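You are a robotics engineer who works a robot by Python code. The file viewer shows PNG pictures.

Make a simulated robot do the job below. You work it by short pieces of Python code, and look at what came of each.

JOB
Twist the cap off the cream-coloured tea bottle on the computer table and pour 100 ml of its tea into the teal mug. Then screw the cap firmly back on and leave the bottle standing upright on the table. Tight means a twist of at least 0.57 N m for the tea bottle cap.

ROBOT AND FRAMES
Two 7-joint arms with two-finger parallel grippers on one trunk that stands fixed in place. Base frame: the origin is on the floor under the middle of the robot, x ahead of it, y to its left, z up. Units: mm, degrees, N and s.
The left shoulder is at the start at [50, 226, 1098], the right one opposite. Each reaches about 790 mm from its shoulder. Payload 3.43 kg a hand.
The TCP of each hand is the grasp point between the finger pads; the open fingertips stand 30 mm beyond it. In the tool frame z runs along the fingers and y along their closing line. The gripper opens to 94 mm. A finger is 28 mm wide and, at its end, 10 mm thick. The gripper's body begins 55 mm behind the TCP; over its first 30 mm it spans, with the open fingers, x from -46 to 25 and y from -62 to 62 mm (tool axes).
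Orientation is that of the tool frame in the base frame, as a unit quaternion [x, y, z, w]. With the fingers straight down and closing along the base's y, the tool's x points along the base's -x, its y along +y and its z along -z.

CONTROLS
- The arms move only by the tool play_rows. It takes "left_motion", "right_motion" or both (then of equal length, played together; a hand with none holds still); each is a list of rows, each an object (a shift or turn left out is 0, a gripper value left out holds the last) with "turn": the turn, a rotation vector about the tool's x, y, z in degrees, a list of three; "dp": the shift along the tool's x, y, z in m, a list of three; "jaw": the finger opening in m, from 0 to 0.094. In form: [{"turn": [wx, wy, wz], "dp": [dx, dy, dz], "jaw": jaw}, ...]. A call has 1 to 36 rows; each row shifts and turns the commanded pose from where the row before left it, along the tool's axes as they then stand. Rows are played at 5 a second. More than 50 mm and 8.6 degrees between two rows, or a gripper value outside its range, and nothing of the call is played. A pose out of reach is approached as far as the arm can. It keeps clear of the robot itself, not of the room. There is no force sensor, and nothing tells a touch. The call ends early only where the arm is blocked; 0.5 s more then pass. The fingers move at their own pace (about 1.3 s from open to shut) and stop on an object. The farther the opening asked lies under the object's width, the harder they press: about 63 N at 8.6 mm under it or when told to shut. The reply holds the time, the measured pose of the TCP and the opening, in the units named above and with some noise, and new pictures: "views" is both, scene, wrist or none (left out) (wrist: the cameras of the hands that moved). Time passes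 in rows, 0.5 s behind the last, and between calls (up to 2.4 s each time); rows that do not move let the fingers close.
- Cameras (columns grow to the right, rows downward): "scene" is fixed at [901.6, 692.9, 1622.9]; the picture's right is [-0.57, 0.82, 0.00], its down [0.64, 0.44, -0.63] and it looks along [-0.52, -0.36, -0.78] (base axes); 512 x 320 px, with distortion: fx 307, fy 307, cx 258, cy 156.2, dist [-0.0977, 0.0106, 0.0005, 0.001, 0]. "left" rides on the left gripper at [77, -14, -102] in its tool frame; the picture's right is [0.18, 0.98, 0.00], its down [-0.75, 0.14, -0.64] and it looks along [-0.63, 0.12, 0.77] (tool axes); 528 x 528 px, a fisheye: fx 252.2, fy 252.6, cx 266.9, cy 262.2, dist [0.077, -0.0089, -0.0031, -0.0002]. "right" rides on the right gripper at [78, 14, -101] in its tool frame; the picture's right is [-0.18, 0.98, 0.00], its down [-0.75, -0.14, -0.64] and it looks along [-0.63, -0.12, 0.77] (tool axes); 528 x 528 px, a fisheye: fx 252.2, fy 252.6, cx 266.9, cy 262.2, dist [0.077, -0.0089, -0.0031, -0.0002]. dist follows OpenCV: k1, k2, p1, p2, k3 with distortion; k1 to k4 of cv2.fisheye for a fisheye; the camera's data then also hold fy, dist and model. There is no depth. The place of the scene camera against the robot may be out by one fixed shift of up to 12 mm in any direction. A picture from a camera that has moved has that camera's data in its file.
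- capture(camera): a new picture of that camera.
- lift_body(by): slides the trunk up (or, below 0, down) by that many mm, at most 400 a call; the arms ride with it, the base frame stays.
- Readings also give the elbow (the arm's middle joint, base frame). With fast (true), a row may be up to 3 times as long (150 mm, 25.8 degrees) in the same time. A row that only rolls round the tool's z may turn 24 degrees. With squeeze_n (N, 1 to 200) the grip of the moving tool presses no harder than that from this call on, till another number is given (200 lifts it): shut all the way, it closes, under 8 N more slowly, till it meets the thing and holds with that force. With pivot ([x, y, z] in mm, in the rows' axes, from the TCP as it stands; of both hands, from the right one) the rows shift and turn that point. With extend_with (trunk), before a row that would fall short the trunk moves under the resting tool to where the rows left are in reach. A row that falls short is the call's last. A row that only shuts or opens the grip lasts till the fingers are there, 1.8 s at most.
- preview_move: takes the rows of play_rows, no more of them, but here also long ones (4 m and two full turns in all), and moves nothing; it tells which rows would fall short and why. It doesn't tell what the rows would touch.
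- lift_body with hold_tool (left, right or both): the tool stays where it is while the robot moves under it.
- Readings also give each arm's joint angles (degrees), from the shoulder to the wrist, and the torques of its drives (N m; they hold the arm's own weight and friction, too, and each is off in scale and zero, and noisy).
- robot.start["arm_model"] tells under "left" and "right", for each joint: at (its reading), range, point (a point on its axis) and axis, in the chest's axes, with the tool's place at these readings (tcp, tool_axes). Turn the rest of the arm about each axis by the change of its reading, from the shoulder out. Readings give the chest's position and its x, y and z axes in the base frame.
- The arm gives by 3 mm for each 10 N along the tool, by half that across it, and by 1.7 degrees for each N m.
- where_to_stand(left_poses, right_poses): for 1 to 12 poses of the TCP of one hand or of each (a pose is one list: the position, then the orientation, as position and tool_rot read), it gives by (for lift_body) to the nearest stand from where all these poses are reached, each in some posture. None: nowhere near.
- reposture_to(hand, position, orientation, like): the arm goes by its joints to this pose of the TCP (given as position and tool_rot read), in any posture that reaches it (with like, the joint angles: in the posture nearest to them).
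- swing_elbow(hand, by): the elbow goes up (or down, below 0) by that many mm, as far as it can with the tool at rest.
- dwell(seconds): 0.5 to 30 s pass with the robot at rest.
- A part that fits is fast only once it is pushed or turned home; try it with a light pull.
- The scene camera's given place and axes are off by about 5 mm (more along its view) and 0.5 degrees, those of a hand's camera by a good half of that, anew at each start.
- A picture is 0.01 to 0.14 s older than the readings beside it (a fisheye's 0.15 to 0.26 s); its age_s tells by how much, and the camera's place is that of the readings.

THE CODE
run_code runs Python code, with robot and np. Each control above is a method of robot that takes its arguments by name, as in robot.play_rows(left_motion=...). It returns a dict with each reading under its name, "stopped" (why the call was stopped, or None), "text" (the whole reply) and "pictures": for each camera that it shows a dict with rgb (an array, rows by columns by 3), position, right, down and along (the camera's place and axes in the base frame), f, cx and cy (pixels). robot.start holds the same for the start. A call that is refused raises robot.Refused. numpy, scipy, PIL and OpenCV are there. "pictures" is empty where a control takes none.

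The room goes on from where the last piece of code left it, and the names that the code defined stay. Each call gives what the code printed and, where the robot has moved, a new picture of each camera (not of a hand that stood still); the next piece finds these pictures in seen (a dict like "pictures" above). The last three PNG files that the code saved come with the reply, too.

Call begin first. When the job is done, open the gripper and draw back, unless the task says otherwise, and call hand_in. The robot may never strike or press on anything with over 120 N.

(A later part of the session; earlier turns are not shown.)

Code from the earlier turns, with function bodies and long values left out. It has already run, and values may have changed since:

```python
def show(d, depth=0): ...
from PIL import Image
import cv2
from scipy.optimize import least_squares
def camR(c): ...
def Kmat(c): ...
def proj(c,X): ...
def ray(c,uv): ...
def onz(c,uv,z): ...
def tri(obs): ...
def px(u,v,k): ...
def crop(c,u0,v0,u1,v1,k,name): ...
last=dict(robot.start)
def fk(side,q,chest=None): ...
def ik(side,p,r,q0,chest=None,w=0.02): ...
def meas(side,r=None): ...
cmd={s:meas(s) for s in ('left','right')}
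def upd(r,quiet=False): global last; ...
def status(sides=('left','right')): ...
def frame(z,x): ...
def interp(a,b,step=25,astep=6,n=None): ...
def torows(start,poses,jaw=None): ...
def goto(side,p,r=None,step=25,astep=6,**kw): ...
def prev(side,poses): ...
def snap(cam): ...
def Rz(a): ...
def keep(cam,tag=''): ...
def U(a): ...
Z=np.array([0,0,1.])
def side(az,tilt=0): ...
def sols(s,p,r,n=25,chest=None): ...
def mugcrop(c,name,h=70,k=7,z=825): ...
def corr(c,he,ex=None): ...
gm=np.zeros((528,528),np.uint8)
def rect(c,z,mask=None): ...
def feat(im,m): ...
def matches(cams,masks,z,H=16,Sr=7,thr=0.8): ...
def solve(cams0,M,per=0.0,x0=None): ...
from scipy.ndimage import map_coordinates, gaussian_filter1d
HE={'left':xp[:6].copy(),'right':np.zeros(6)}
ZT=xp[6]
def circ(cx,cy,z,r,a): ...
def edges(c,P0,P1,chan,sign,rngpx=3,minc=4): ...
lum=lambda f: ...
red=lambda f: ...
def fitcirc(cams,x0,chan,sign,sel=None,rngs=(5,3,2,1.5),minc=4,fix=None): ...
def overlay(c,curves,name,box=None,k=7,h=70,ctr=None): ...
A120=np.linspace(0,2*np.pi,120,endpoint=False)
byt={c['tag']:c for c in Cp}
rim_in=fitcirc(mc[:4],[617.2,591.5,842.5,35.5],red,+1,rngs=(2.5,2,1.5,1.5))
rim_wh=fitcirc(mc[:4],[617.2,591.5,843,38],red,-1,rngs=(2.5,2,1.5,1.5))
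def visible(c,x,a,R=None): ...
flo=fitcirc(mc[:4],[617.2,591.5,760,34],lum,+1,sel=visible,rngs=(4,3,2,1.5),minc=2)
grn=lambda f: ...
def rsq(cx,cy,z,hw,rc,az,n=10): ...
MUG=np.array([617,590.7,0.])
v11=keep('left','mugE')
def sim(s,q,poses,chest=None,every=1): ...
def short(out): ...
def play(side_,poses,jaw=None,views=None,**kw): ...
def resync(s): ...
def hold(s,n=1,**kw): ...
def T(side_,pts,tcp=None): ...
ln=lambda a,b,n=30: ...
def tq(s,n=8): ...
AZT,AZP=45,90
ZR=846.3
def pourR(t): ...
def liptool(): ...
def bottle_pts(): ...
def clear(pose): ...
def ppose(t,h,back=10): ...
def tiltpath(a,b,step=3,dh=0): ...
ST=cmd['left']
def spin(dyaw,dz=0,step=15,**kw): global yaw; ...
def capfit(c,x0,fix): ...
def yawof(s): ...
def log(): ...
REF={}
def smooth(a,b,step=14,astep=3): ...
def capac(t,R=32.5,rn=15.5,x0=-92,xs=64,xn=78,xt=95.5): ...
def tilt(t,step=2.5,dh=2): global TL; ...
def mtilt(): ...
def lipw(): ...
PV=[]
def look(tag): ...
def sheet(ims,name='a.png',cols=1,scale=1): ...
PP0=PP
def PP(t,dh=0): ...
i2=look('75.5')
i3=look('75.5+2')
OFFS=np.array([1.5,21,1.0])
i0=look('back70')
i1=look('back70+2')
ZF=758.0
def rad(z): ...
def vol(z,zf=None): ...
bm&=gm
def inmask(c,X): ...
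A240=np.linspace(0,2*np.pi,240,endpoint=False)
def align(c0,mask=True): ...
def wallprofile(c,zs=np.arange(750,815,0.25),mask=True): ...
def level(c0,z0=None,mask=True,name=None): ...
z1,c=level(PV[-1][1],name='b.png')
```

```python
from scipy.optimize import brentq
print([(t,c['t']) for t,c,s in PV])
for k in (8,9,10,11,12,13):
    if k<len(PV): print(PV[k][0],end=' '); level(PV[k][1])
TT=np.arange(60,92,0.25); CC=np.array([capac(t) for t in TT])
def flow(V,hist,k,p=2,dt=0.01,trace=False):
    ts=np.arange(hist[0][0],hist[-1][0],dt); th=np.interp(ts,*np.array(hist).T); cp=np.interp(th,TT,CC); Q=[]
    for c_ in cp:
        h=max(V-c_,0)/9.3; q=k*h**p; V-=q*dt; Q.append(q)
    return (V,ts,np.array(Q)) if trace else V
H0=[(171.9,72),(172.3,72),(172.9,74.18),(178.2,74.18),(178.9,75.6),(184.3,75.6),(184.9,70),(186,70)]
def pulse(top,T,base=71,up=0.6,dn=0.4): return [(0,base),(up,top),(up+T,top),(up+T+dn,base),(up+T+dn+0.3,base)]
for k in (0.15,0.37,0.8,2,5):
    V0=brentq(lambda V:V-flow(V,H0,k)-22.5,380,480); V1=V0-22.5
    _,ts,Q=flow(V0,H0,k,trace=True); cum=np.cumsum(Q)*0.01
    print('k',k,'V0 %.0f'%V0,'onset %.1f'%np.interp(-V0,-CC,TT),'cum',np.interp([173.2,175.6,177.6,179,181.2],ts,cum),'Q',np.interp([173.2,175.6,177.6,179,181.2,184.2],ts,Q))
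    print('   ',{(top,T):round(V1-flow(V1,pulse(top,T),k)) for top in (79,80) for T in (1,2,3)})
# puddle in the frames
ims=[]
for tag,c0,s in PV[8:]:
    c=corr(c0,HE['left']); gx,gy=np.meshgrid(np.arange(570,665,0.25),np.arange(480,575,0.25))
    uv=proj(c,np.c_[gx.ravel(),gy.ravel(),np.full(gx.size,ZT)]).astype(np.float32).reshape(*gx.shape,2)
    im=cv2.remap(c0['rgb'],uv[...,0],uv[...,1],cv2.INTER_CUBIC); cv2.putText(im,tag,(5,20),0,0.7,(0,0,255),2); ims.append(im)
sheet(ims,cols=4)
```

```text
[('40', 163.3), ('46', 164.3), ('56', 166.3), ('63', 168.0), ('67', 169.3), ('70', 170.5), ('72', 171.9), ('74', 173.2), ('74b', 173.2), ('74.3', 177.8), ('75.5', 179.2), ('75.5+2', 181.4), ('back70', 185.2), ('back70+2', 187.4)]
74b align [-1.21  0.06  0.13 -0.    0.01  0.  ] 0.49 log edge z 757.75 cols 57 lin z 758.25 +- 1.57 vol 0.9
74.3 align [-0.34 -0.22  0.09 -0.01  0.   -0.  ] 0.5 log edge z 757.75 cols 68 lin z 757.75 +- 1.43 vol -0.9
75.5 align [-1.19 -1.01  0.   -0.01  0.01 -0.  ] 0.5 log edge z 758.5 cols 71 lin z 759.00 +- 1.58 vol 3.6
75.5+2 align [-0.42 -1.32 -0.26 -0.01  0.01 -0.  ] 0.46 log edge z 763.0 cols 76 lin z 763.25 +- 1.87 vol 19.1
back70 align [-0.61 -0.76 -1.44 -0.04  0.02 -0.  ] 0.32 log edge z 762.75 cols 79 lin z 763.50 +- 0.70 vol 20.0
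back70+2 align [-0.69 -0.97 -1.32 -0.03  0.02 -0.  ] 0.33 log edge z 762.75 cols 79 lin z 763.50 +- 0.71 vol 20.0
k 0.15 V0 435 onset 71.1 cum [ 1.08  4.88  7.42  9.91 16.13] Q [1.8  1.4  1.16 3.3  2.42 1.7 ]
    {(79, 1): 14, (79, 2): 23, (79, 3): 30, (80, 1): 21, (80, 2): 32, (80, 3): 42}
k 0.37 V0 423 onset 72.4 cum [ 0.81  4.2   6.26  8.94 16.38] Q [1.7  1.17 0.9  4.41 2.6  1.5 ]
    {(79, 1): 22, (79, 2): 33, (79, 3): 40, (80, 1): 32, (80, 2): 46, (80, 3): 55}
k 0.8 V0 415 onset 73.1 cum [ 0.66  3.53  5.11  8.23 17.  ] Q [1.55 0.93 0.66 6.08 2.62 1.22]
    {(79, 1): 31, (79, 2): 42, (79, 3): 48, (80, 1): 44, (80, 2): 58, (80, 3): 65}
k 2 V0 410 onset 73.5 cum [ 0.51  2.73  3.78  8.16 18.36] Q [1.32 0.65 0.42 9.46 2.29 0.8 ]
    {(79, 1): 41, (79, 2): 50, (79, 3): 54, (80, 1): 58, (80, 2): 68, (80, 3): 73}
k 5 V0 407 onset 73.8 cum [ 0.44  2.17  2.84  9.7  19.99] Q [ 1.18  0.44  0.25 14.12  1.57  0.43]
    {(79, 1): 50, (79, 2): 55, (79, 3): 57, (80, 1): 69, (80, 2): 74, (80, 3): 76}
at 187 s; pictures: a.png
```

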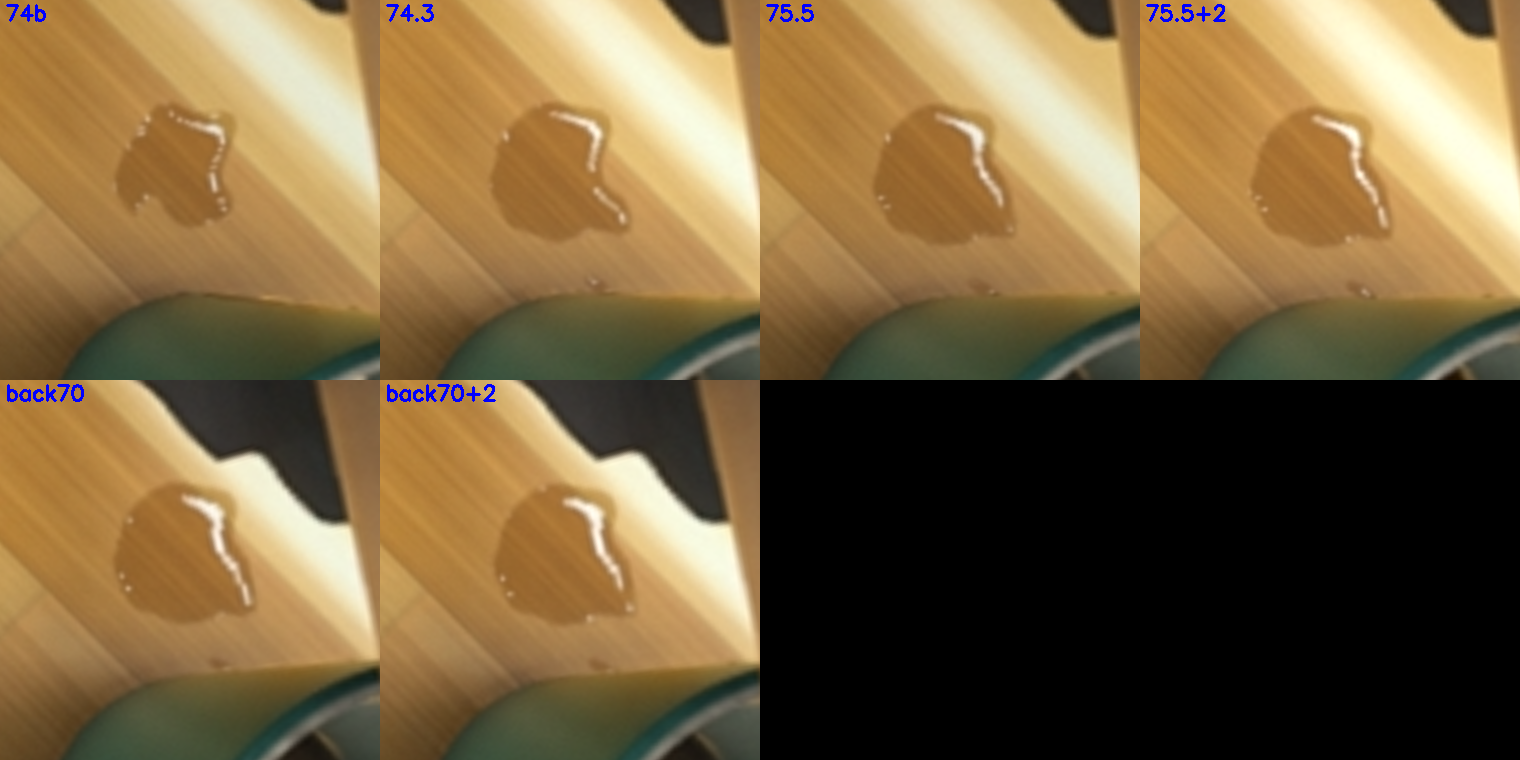

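```python
OFFS=np.array([1.5,17,1.0])
play('left',smooth(cmd['left'],PP(71,2),step=2)); TL=71
HIST=[]
def panel(pics):
    a=cv2.resize(pics['left']['rgb'][0:200,80:330],None,fx=3,fy=3,interpolation=cv2.INTER_CUBIC)
    b=cv2.resize(pics['scene']['rgb'][215:290,250:320],None,fx=8,fy=8,interpolation=cv2.INTER_CUBIC)
    return np.hstack([a,b])
base=71; top=79.5
t0=last['t']
o1=play('left',[PP(base+(top-base)*k/3,1) for k in (1,2,3)]+[PP(top,1)]*3,views='both'); m1=(last['t'],mtilt(),lipw()-MUG-Z*ZR)
o2=play('left',[PP(top,1)]*3+[PP((top+73)/2,1.5),PP(73,2)]); m2=(last['t'],mtilt()); TL=73
print(t0,m1,m2)
upd(robot.dwell(seconds=3)); i1=look('p1'); sheet([panel(o1['pictures']),i1])
z2,c=level(PV[-1][1],name='b.png')
```

```text
189.0 (190.3, np.float64(79.44991719964534), array([ 0.4 ,  3.57, 38.36])) (191.7, np.float64(73.08398620759553))
p1 t 194.8 tilt 73.29 lip-mug [-2.39  3.06 40.98] tq [4.99, -0.24, 1.37, 0.09]
align [-0.41 -1.16  0.24 -0.01  0.01 -0.  ] 0.4 log edge z 770.0 cols 84 lin z 770.75 +- 0.83 vol 46.6
at 195 s; pictures: scene, left, a.png, b.png
```

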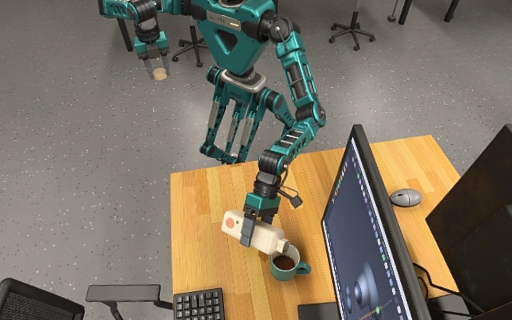

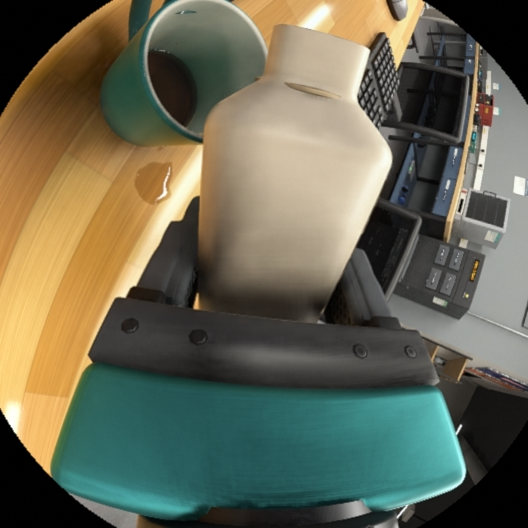

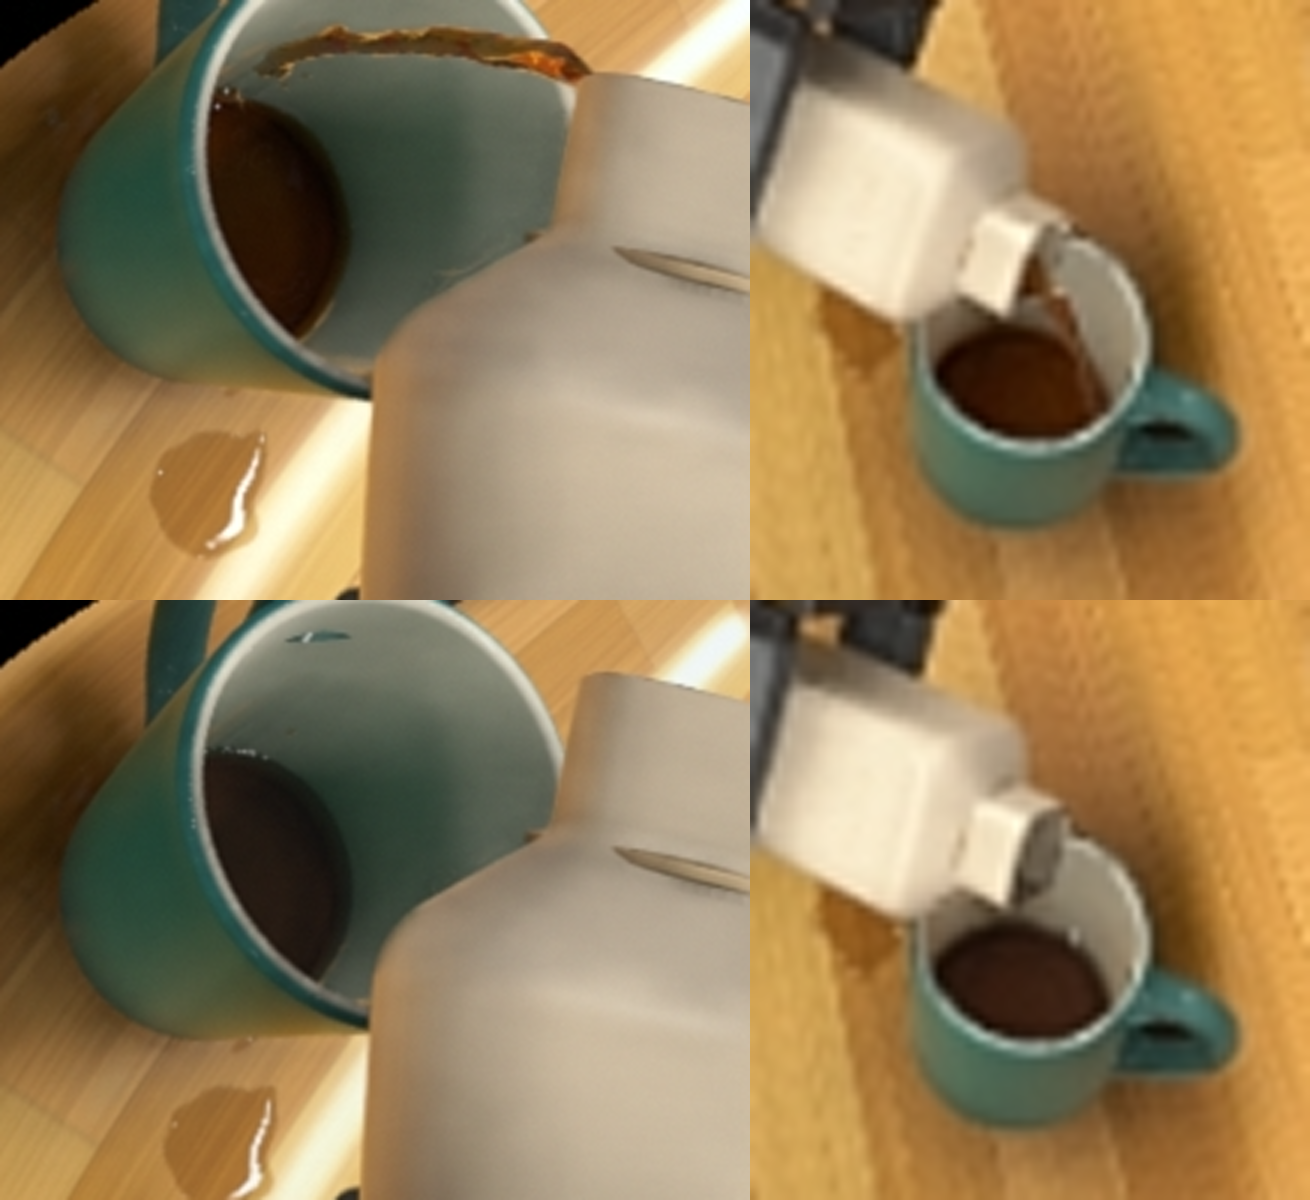

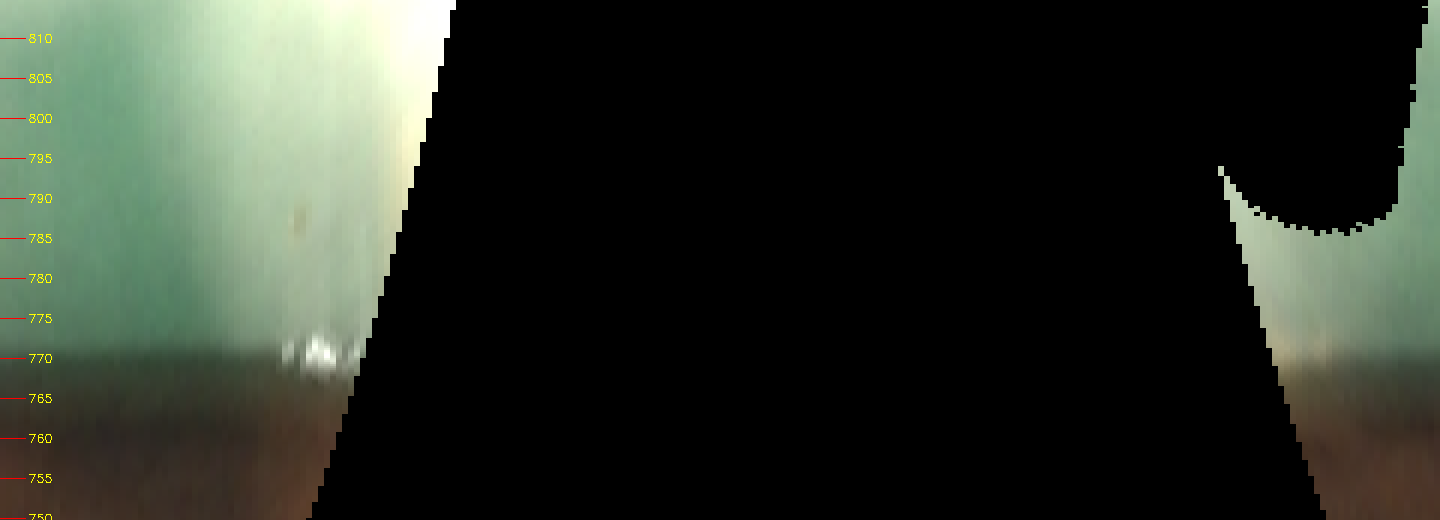

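```python
def dip(top,nh,base,end):
    global TL
    play('left',smooth(cmd['left'],PP(base,2),step=2)); t0=last['t']
    o=play('left',[PP(base+(top-base)*k/3,1) for k in (1,2,3)]+[PP(top,1)]*nh+[PP((top+end)/2,1.5),PP(end,2)],views='both'); TL=end
    print('dip',t0,last['t']); return o
OFFS=np.array([1.5,15,1.0])
o=dip(80.9,8,72.5,74.4)
upd(robot.dwell(seconds=3)); i1=look('p2'); sheet([panel(o['pictures']),i1])
z3,c=level(PV[-1][1],name='b.png')
```

```text
dip 195.8 198.8
p2 t 201.9 tilt 74.31 lip-mug [-0.28  1.54 41.65] tq [4.94, -0.22, 1.33, 0.08]
align [-1.14 -0.3  -0.95 -0.02  0.02 -0.  ] 0.4 log edge z 777.5 cols 90 lin z 778.50 +- 0.73 vol 75.3
at 202 s; pictures: scene, a.png, b.png
```

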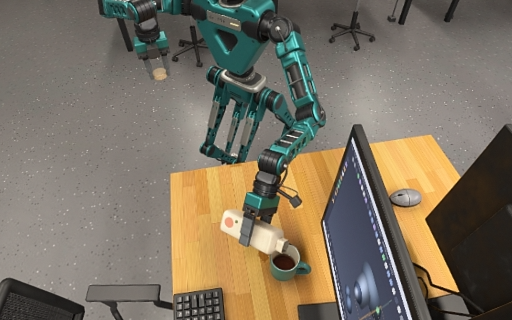

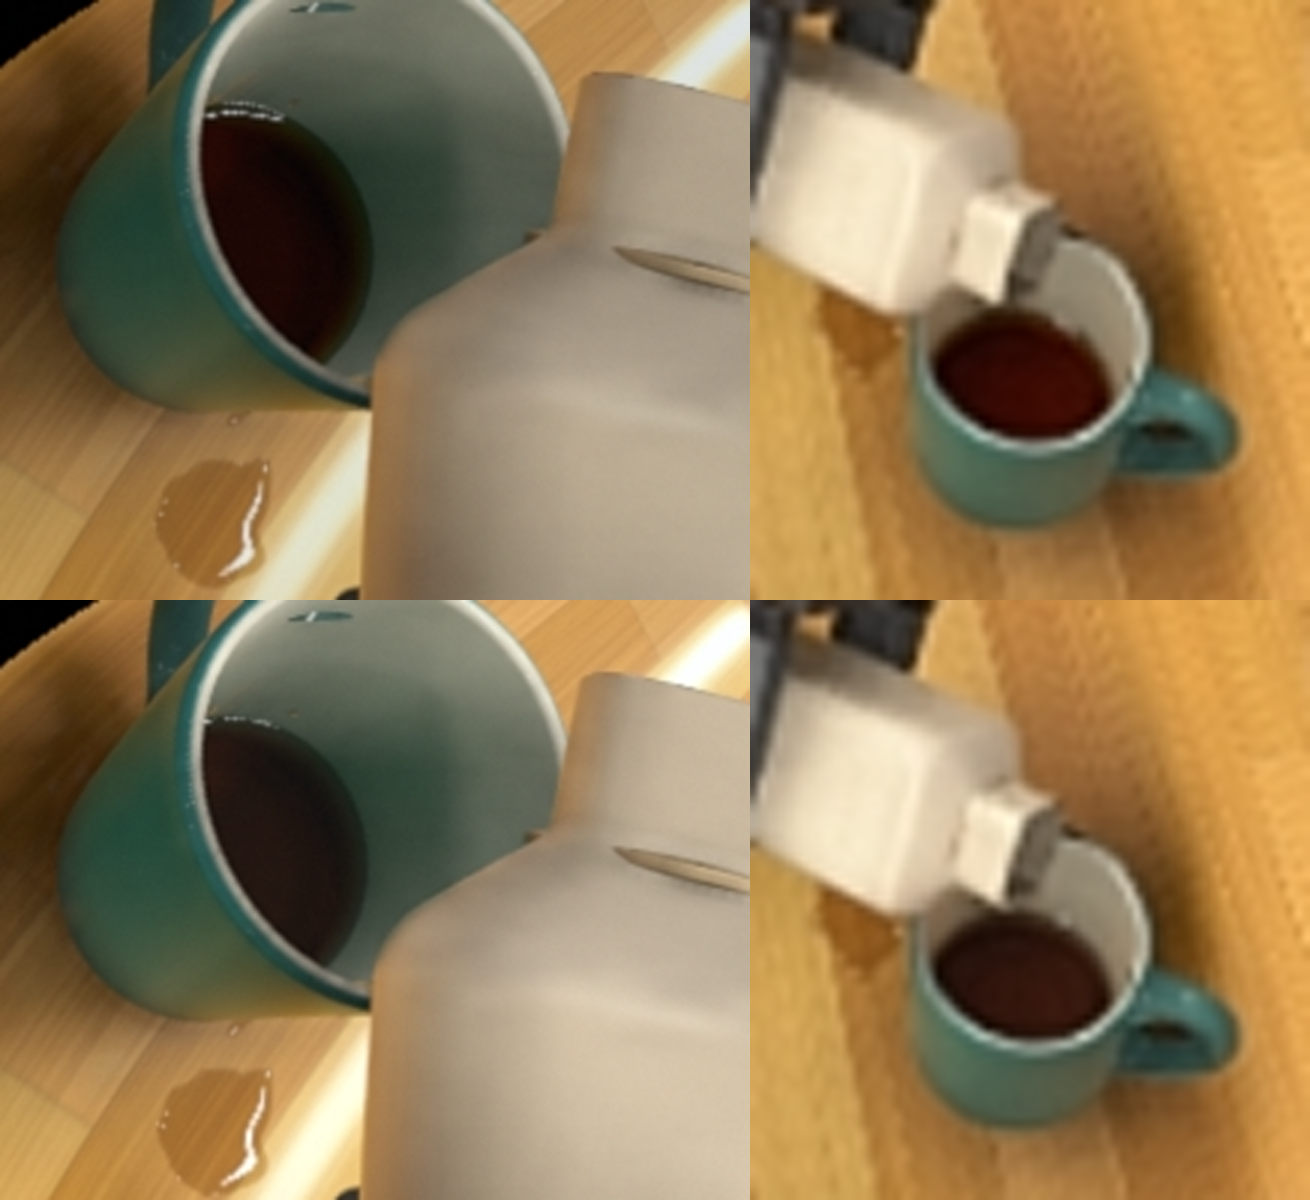

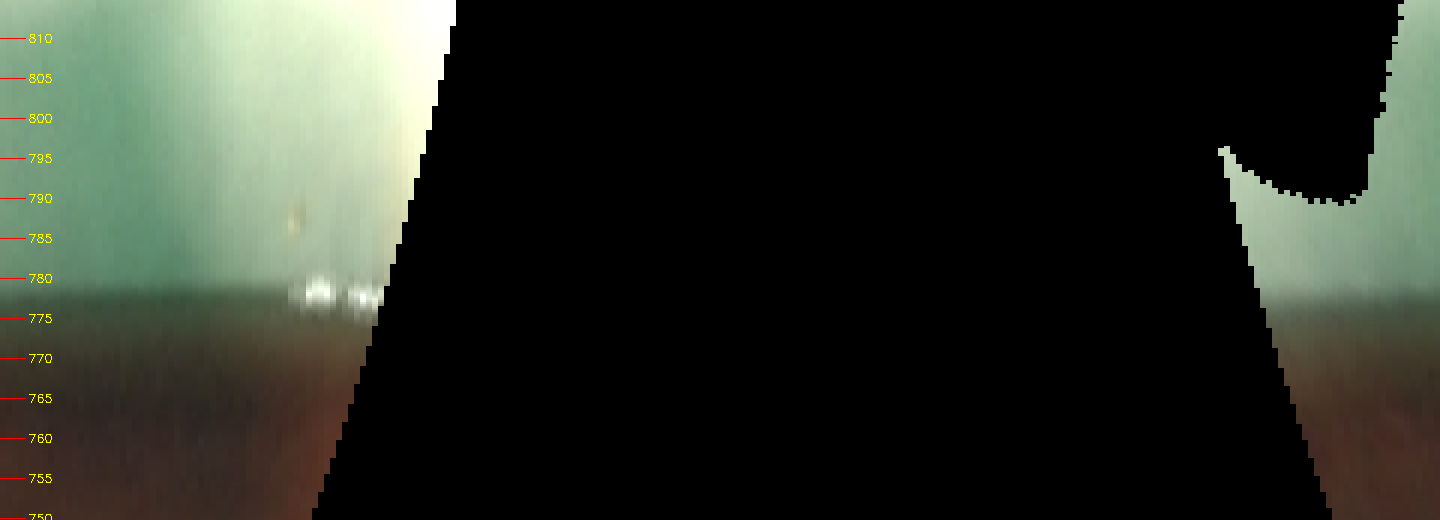

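```python
mc=[byt[t] for t in ('mugA','mugB','mugC','mugD')]
cE,_,_=align(v11,mask=False); print(cE['position'],proj(cE,[617,590.7,800]))
def ridge(cams,x0):
    x=np.array(x0,float); a=A240
    for rg in (2.5,2,1.5):
        E=[]
        for c in cams:
            u=proj(c,circ(*x,a)); n=proj(c,circ(x[0],x[1],x[2],x[3]+1,a))-u
            t=np.gradient(u,axis=0); nn=np.c_[t[:,1],-t[:,0]]; nn/=np.linalg.norm(nn,axis=1)[:,None]; nn*=np.sign((nn*n).sum(1))[:,None]
            s=np.arange(-rg-2,rg+2.01,0.1); pts=u[:,None]+nn[:,None]*s[None,:,None]
            pr=map_coordinates(np.log(lum(c['rgb'].astype(float))+5),[pts[...,1],pts[...,0]],order=3)
            pr=gaussian_filter1d(pr,2,axis=0,mode='wrap'); d2=gaussian_filter1d(pr,6,axis=1,order=2,mode='nearest')*100
            d2[:,:20]=-9; d2[:,-20:]=-9; k=d2.argmax(1); ok=(d2.max(1)>0.05)&visible(c,x,a)&(k>20)&(k<len(s)-21)
            E.append((u+nn*s[k][:,None],nn,ok))
        s=least_squares(lambda y:np.concatenate([((proj(c,circ(*y,a))-e)*n).sum(1)[ok] for c,(e,n,ok) in zip(cams,E)]),x,loss='soft_l1',f_scale=0.3); x=s.x
    print('ridge',x,len(s.fun),np.median(abs(s.fun))); return x
cr=ridge(mc,[617,590.8,757.5,33.5])
print('rad model at crease',rad(cr[2]))
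for zf in (756.5,757,757.5,758): print(zf,'now',round(vol(778.3,zf),1),'z for 100',round(brentq(lambda z:vol(z,zf)-100,770,800),2))
P1=pulse(79.45,1.35); P2=pulse(80.9,1.6,72.5)
def pred(x,extra=None):
    V=x[0]; out=[]
    for h in (H0,P1,P2)+((extra,) if extra else ()):
        V2=flow(V,h,x[1]); out.append(V-V2); V=V2
    return np.array(out)
s=least_squares(lambda x:pred(x)-[22.5,26.6,28.7],[425,0.3],x_scale=[10,0.1]); FM=s.x; print(FM,pred(FM))
for top,nh in ((82.4,8),(82.4,6),(82.0,7),(82.0,6),(81.8,7),(81.6,8)): print(top,nh,pred(FM,pulse(top,nh*0.2,74))[-1].round(1))
im=mc[3]; u=proj(im,[617,590.7,758])[0].astype(int); a=im['rgb'][u[1]-42:u[1]+42,u[0]-42:u[0]+42].astype(float)
Image.fromarray(np.clip(a*2,0,255).astype(np.uint8)).resize((840,840),Image.BICUBIC).save('a.png')
```

```text
[595.38 582.67 977.28] [[299.93  29.33]]
ridge [616.93 590.96 757.72  32.87] 481 0.19682683874096718
rad model at crease 33.93210161314402
756.5 now 80.0 z for 100 783.66
757 now 78.2 z for 100 784.14
757.5 now 76.4 z for 100 784.62
758 now 74.5 z for 100 785.1
[428.05   0.24] [22.5  25.94 29.91]
82.4 8 29.6
82.4 6 24.7
82.0 7 23.4
82.0 6 21.2
81.8 7 21.6
81.6 8 21.6
at 202 s; pictures: a.png
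```

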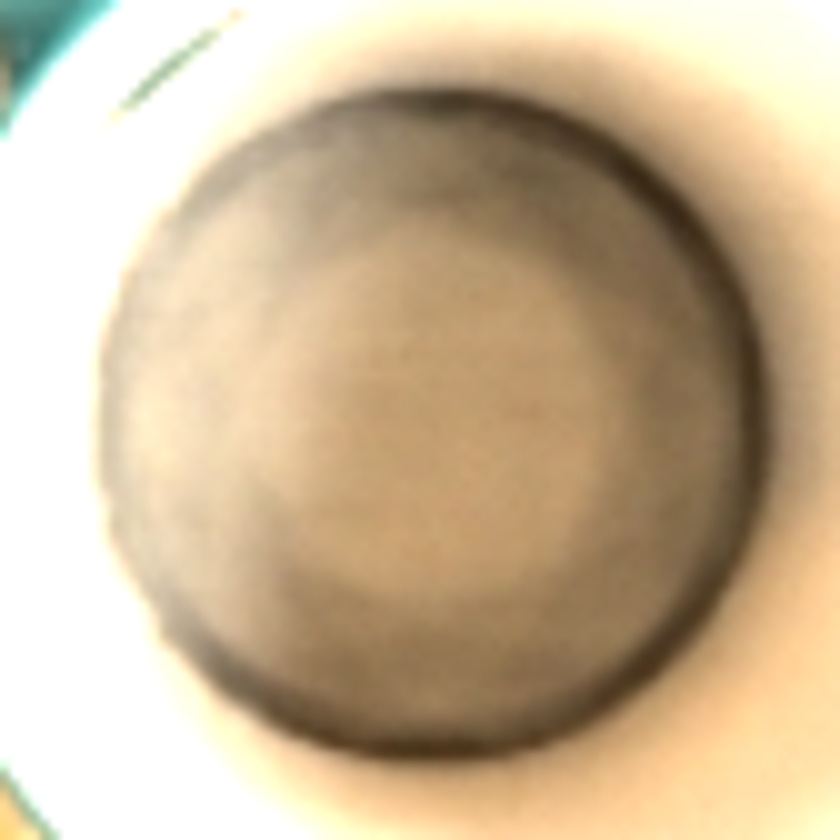

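```python
ZF=757.7
o=dip(82.45,6,74.0,75.6)
upd(robot.dwell(seconds=4)); i1=look('p3'); sheet([panel(o['pictures']),i1])
z4,c=level(PV[-1][1],name='b.png')
```

```text
dip 203.0 205.6
p3 t 209.7 tilt 75.74 lip-mug [-1.34  2.64 41.71] tq [4.82, -0.19, 1.3, 0.08]
align [-1.26  0.57 -0.57 -0.01  0.02  0.01] 0.4 log edge z 784.5 cols 98 lin z 784.50 +- 0.92 vol 98.8
at 210 s; pictures: scene, a.png, b.png
```

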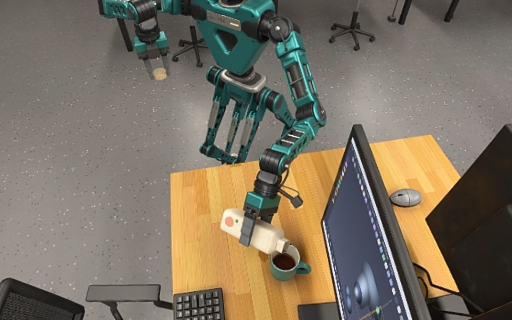

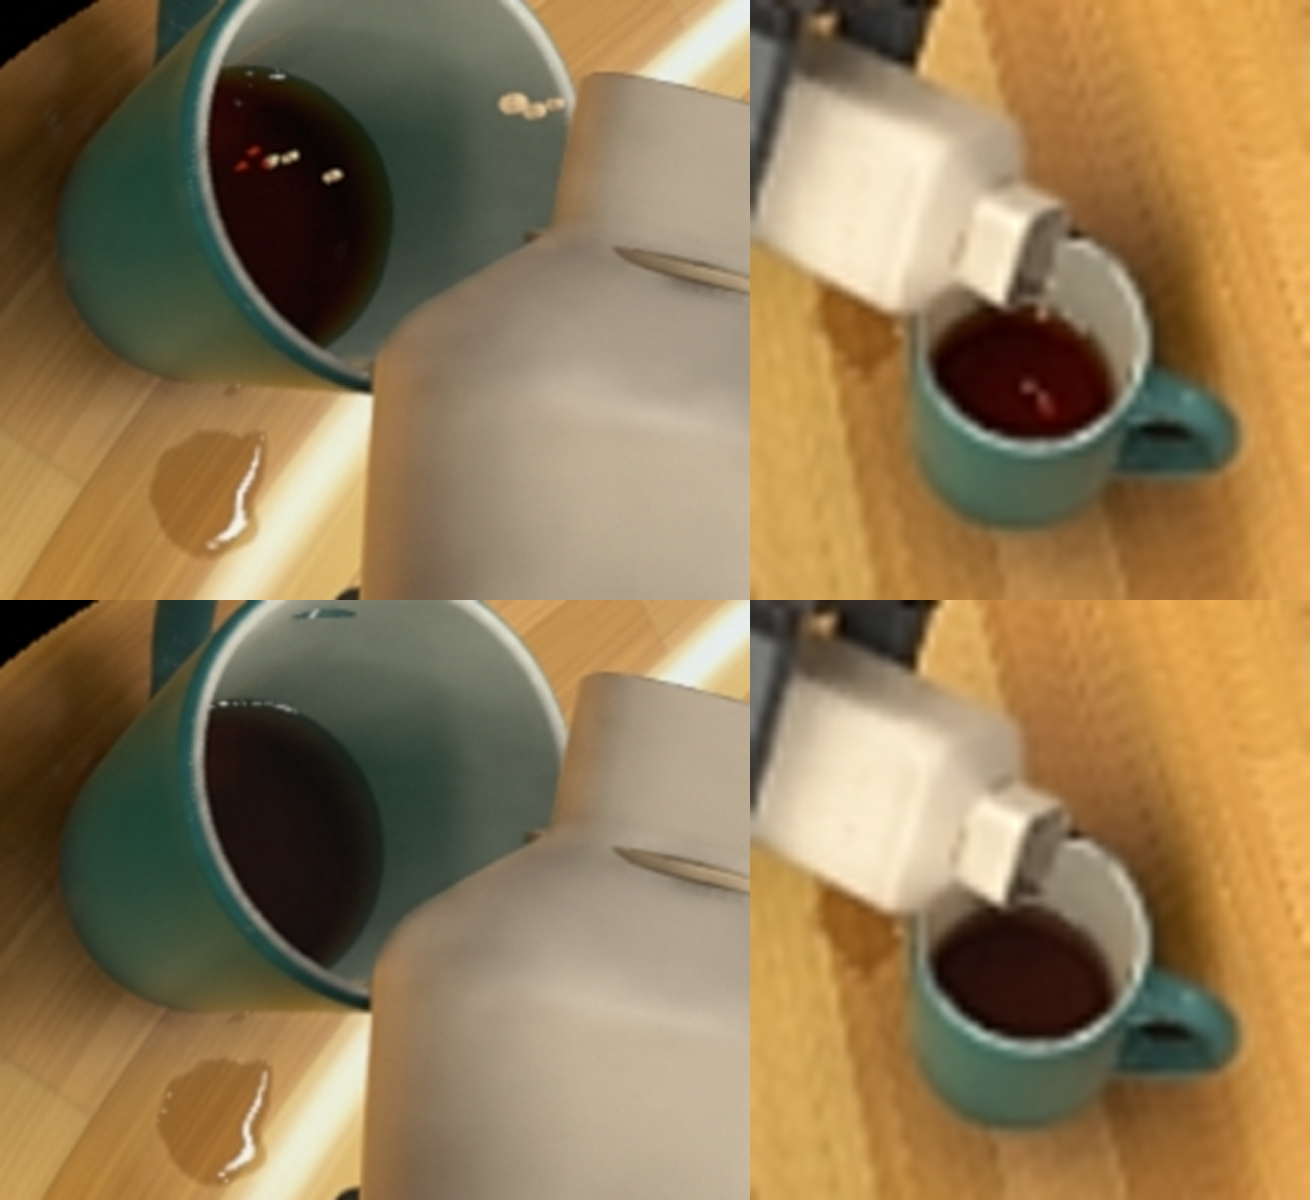

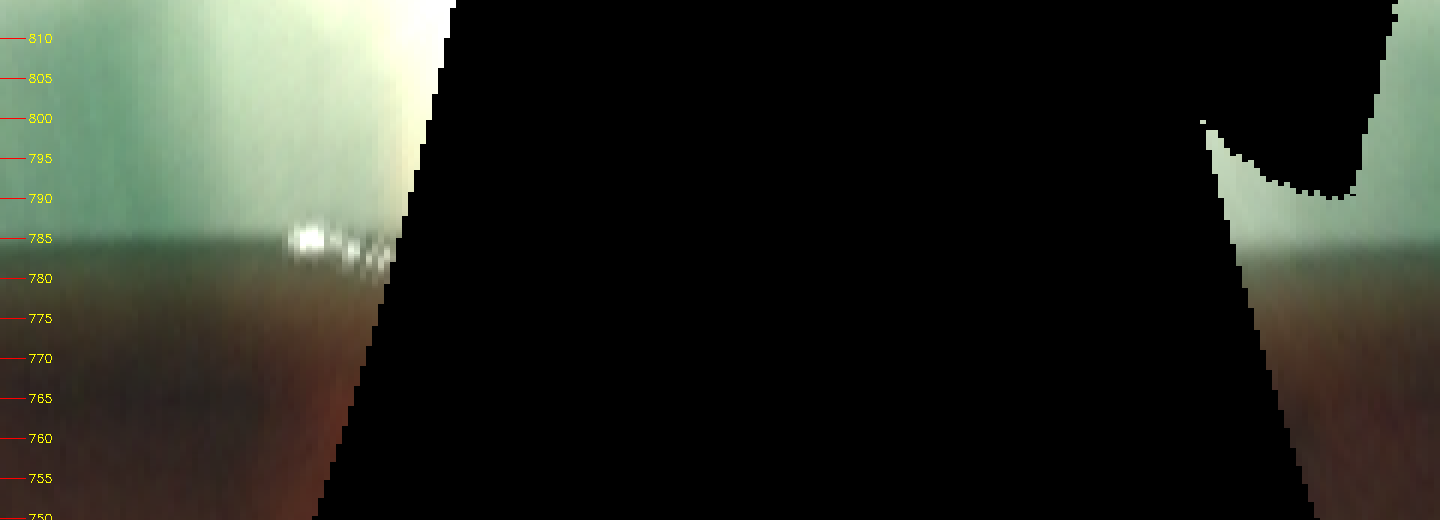

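```python
print('clear',[(t,np.round(clear(PP(t,4)),1)) for t in (75,70,65,60,55,50)])
tilt(55,2,dh=5); upd(robot.dwell(seconds=2)); i1=look('55'); m1=PV[-1][1]
c=corr(m1,HE['left']); d=MUG[:2]-c['position'][:2]; print('camera from mug',-d,c['position'][2])
p,r=cmd['left']
pa=p+Z*35; pb=pa+np.r_[d*0.5,0]; pc=pa+np.r_[d*0.85,0]
for q_ in (pa,pb,pc): print(np.round(clear((q_,r)),1))
ps=smooth(cmd['left'],(pa,r),10)+smooth((pa,r),(pb,r),10)+smooth((pb,r),(pc,r),10); prev('left',ps); sim('left',last['left_joint angles'],ps,every=6)
c2=dict(c); c2['position']=c['position']+pc-p
print(proj(c2,circ(*rim_in,A120[::15])))
```

```text
clear [(75, array([10.4, 68.8])), (70, array([ 8.6, 56.5])), (65, array([ 7.3, 45.8])), (60, array([ 8.1, 36. ])), (55, array([10. , 28.2])), (50, array([14.1, 24.3]))]
55 t 214.1 tilt 55.20 lip-mug [-0.1  -8.77 59.81] tq [4.71, -0.71, 1.13, 0.1]
camera from mug [-80.51 -68.73] 961.4536842391477
[27.8 64.2]
[14.2 64.2]
[19.5 64.2]
every row is in reach
0 [ 34.  42. -16.  79.  13. -60. -95.] e 0.0 elb [195. 424. 918.]
6 [ 37.  43. -16.  81.  15. -64. -97.] e 0.0 elb [201. 429. 928.]
12 [  43.   41.  -18.   70.   16.  -59. -102.] e 0.0 elb [224. 420. 941.]
18 [  49.   39.  -19.   61.   17.  -55. -106.] e 0.0 elb [243. 412. 954.]
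23 [  56.   36.  -20.   46.   18.  -49. -111.] e 0.0 elb [269. 400. 976.]
[[146.85 209.77]
 [117.99 172.3 ]
 [ 69.56 164.82]
 [ 28.21 197.16]
 [ 23.5  252.1 ]
 [ 59.82 291.25]
 [110.14 290.63]
 [144.05 256.6 ]]
at 214 s; pictures: scene, left
```

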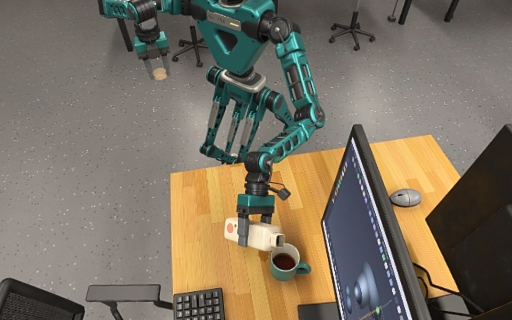

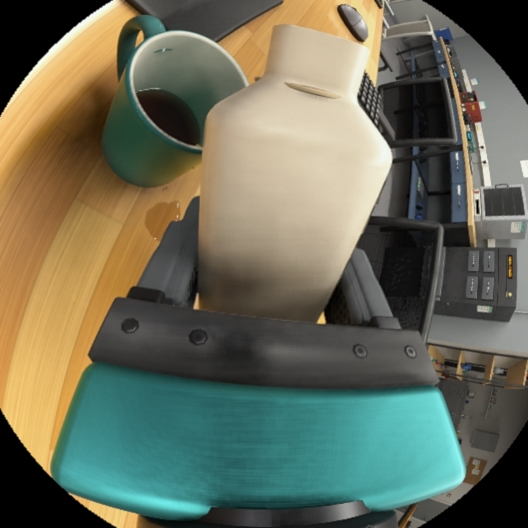

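```python
play('left',smooth(cmd['left'],(pa,r),10)+smooth((pa,r),(pb,r),10)); m2=keep('left','fullB')
play('left',smooth(cmd['left'],(pc,r),10)); m3=keep('left','fullC')
play('left',smooth(cmd['left'],(pa,r),10))
cs=[align(m)[0] for m in (m1,m2,m3,PV[-2][1])]
for m in (m1,m2): level(m)
def sel(c,x,a): return visible(c,x,a)&inmask(c,circ(*x,a))
gb=lambda f:f[...,1]+f[...,2]
wl=fitcirc(cs,[617,590.7,785,34.5],gb,+1,sel=sel,rngs=(3,2,1.5))
for c in cs[1:3]: fitcirc([c],wl,gb,+1,sel=sel,rngs=(2,1.5),fix={2:785.0})
ims=[overlay(c,[circ(*rim_in,A120),circ(*wl,A120)],None,k=5,h=80,ctr=[617,591,825]) for c in cs]
sheet(ims,cols=2)
```

```text
align [-0.72  0.55 -0.95 -0.02  0.08  0.01] 0.32 log edge z 784.25 cols 64 lin z 784.75 +- 0.63 vol 99.8
align [ 0.04  1.04 -0.06 -0.03  0.    0.  ] 0.2 log edge z 784.5 cols 112 lin z 785.00 +- 1.25 vol 100.7
circle [616.96 591.05 785.06  34.37] n 217 med 0.09
circle [617.05 591.22 785.    34.27] n 58 med 0.1
circle [616.89 591.13 785.    34.32] n 83 med 0.09
at 224 s; pictures: scene, left, a.png
```

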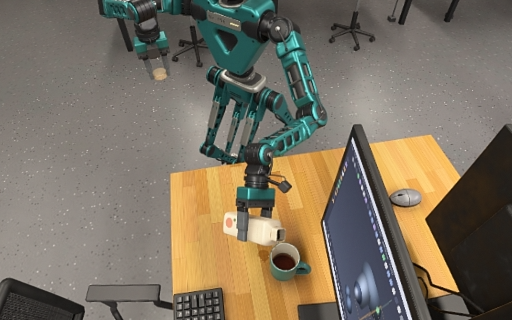

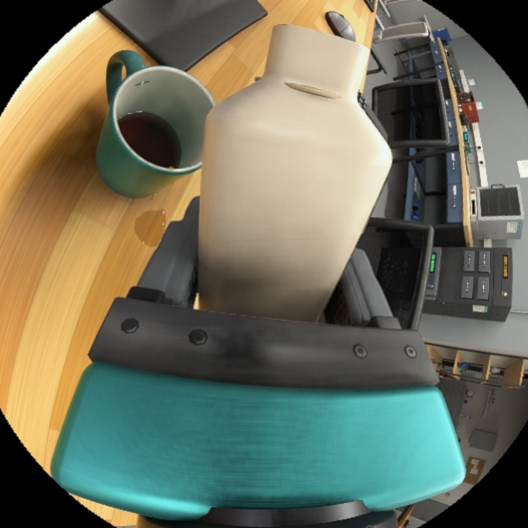

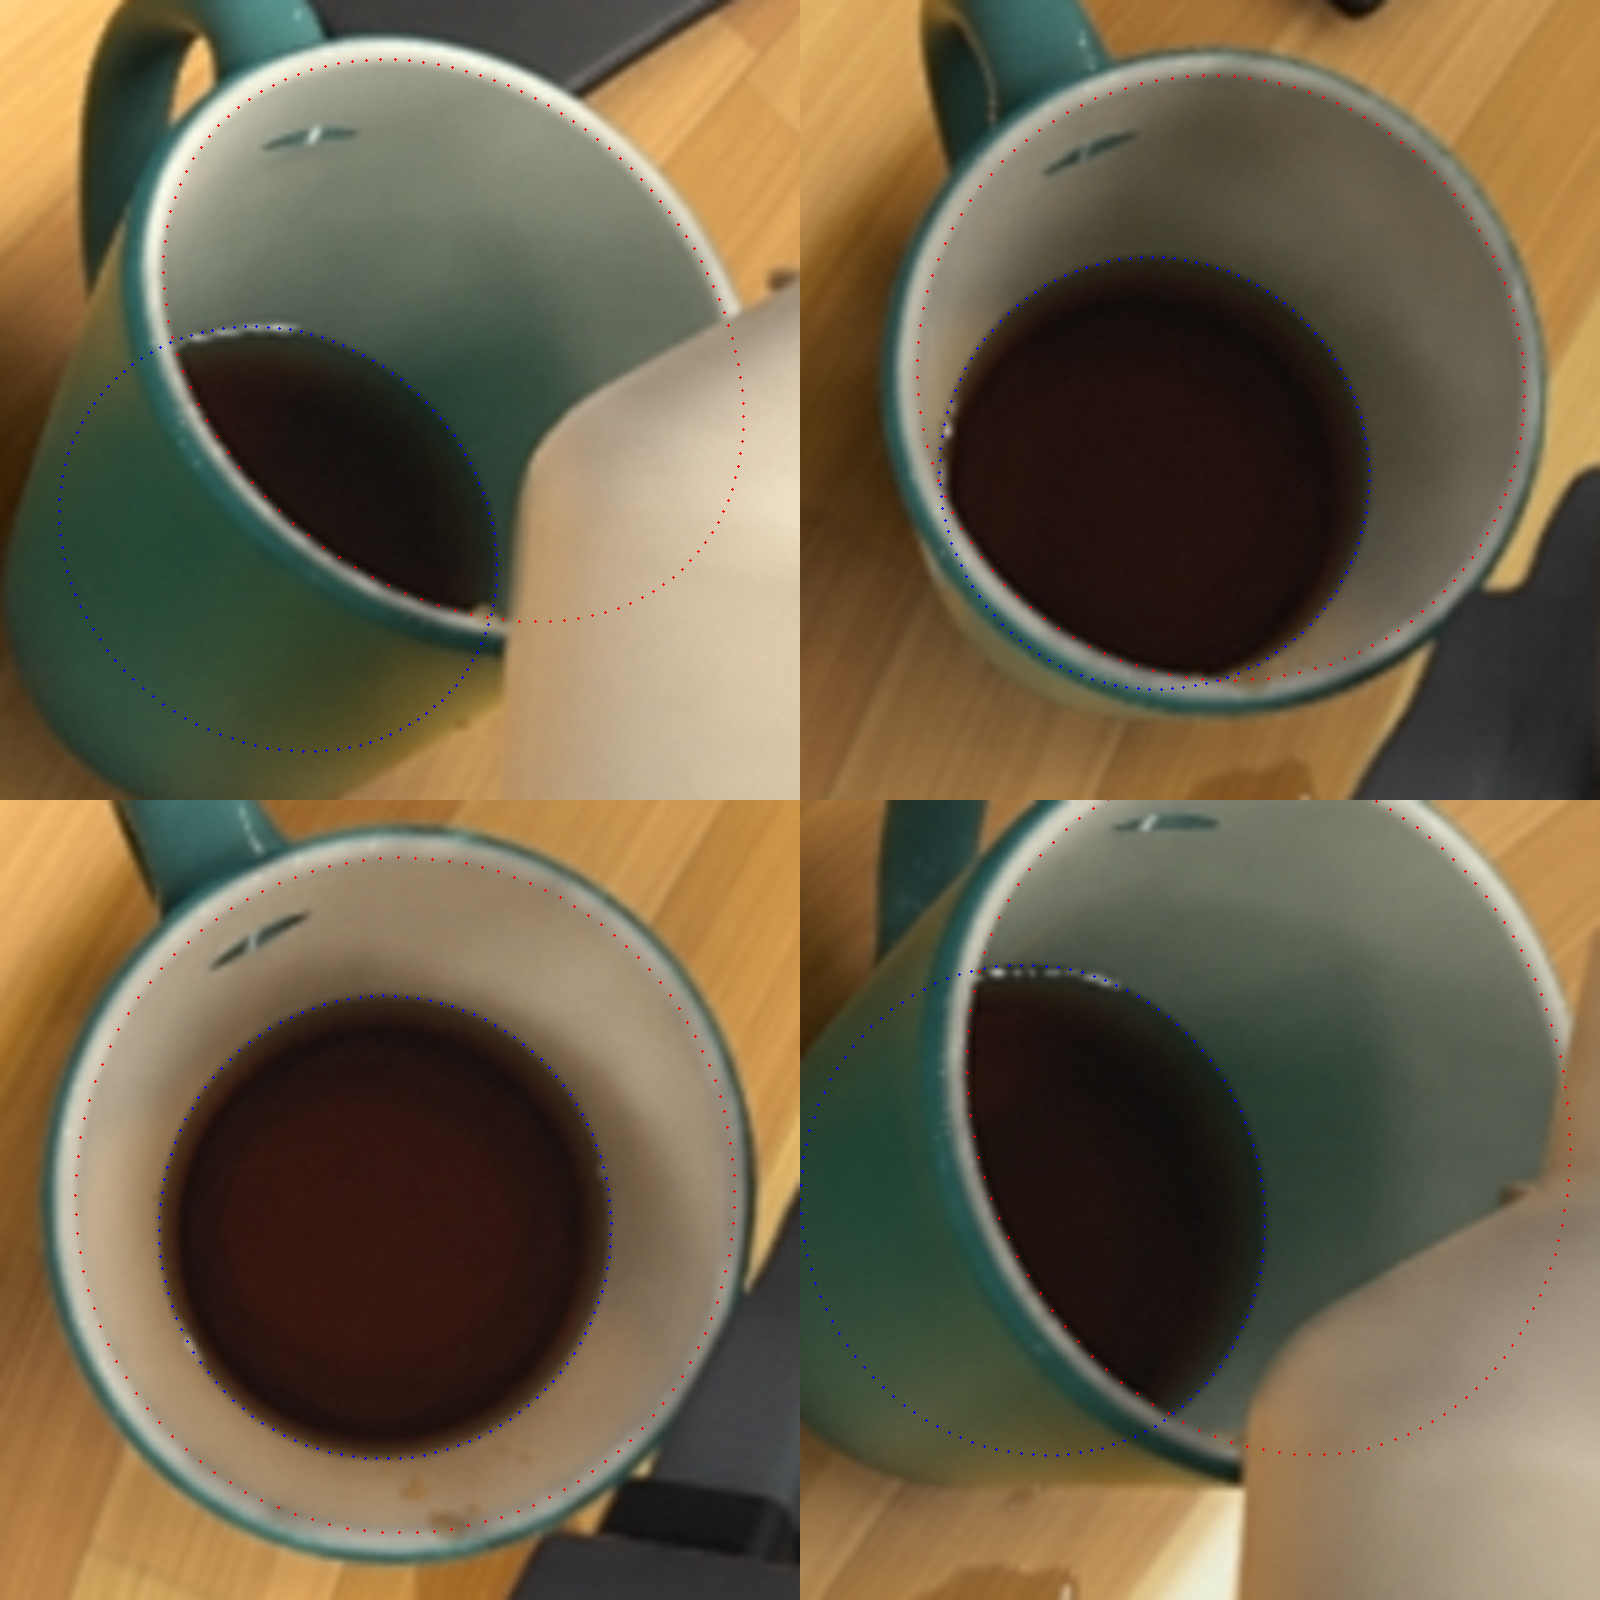

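```python
ps=smooth(cmd['left'],(np.array([605,455,900.]),side(AZT)),12,3); print(np.min([clear(q_) for q_ in ps],0))
play('left',ps); TL=0
play('left',smooth(cmd['left'],(np.array([490,340,890.]),side(5))))
ps=smooth(cmd['left'],ST); prev('left',ps[:36]); play('left',ps); status()
vB=keep('left','back')
a=cv2.resize(vB['rgb'][:330,130:430],None,fx=2.5,fy=2.5,interpolation=cv2.INTER_CUBIC); b=cv2.resize(REF[30][0]['rgb'][:330,130:430],None,fx=2.5,fy=2.5,interpolation=cv2.INTER_CUBIC)
sheet([b,a],cols=2)
```

```text
[27.88 46.79]
every row is in reach
left p [420.4  79.1 877.7] err [ 0.4 -0.9 -2.3] [0.01 0.33 0.24] gap 66.2 
   q [14.1, 46.1, -57.1, 126.5, -50.9, -34.1, -93.7] tq [6.96, 2.1, 5.03, 5.39, -1.07, 0.19, 0.07] elb [113.9, 432.8, 888.6]
right p [ 406.   -21.3 1070.5] err [-4.  -1.3  0.5] [ 0.21 -0.15 -0.13] gap 42.3 
   q [106.3, 17.3, -79.9, 92.8, -73.4, 103.6, -156.0] tq [11.73, 0.58, 5.94, -1.81, 0.0, -0.16, 0.13] elb [337.6, -296.9, 1182.8]
t 239.8 chest [0.3, -0.1, 1098.1]
at 240 s; pictures: scene, left, a.png
```

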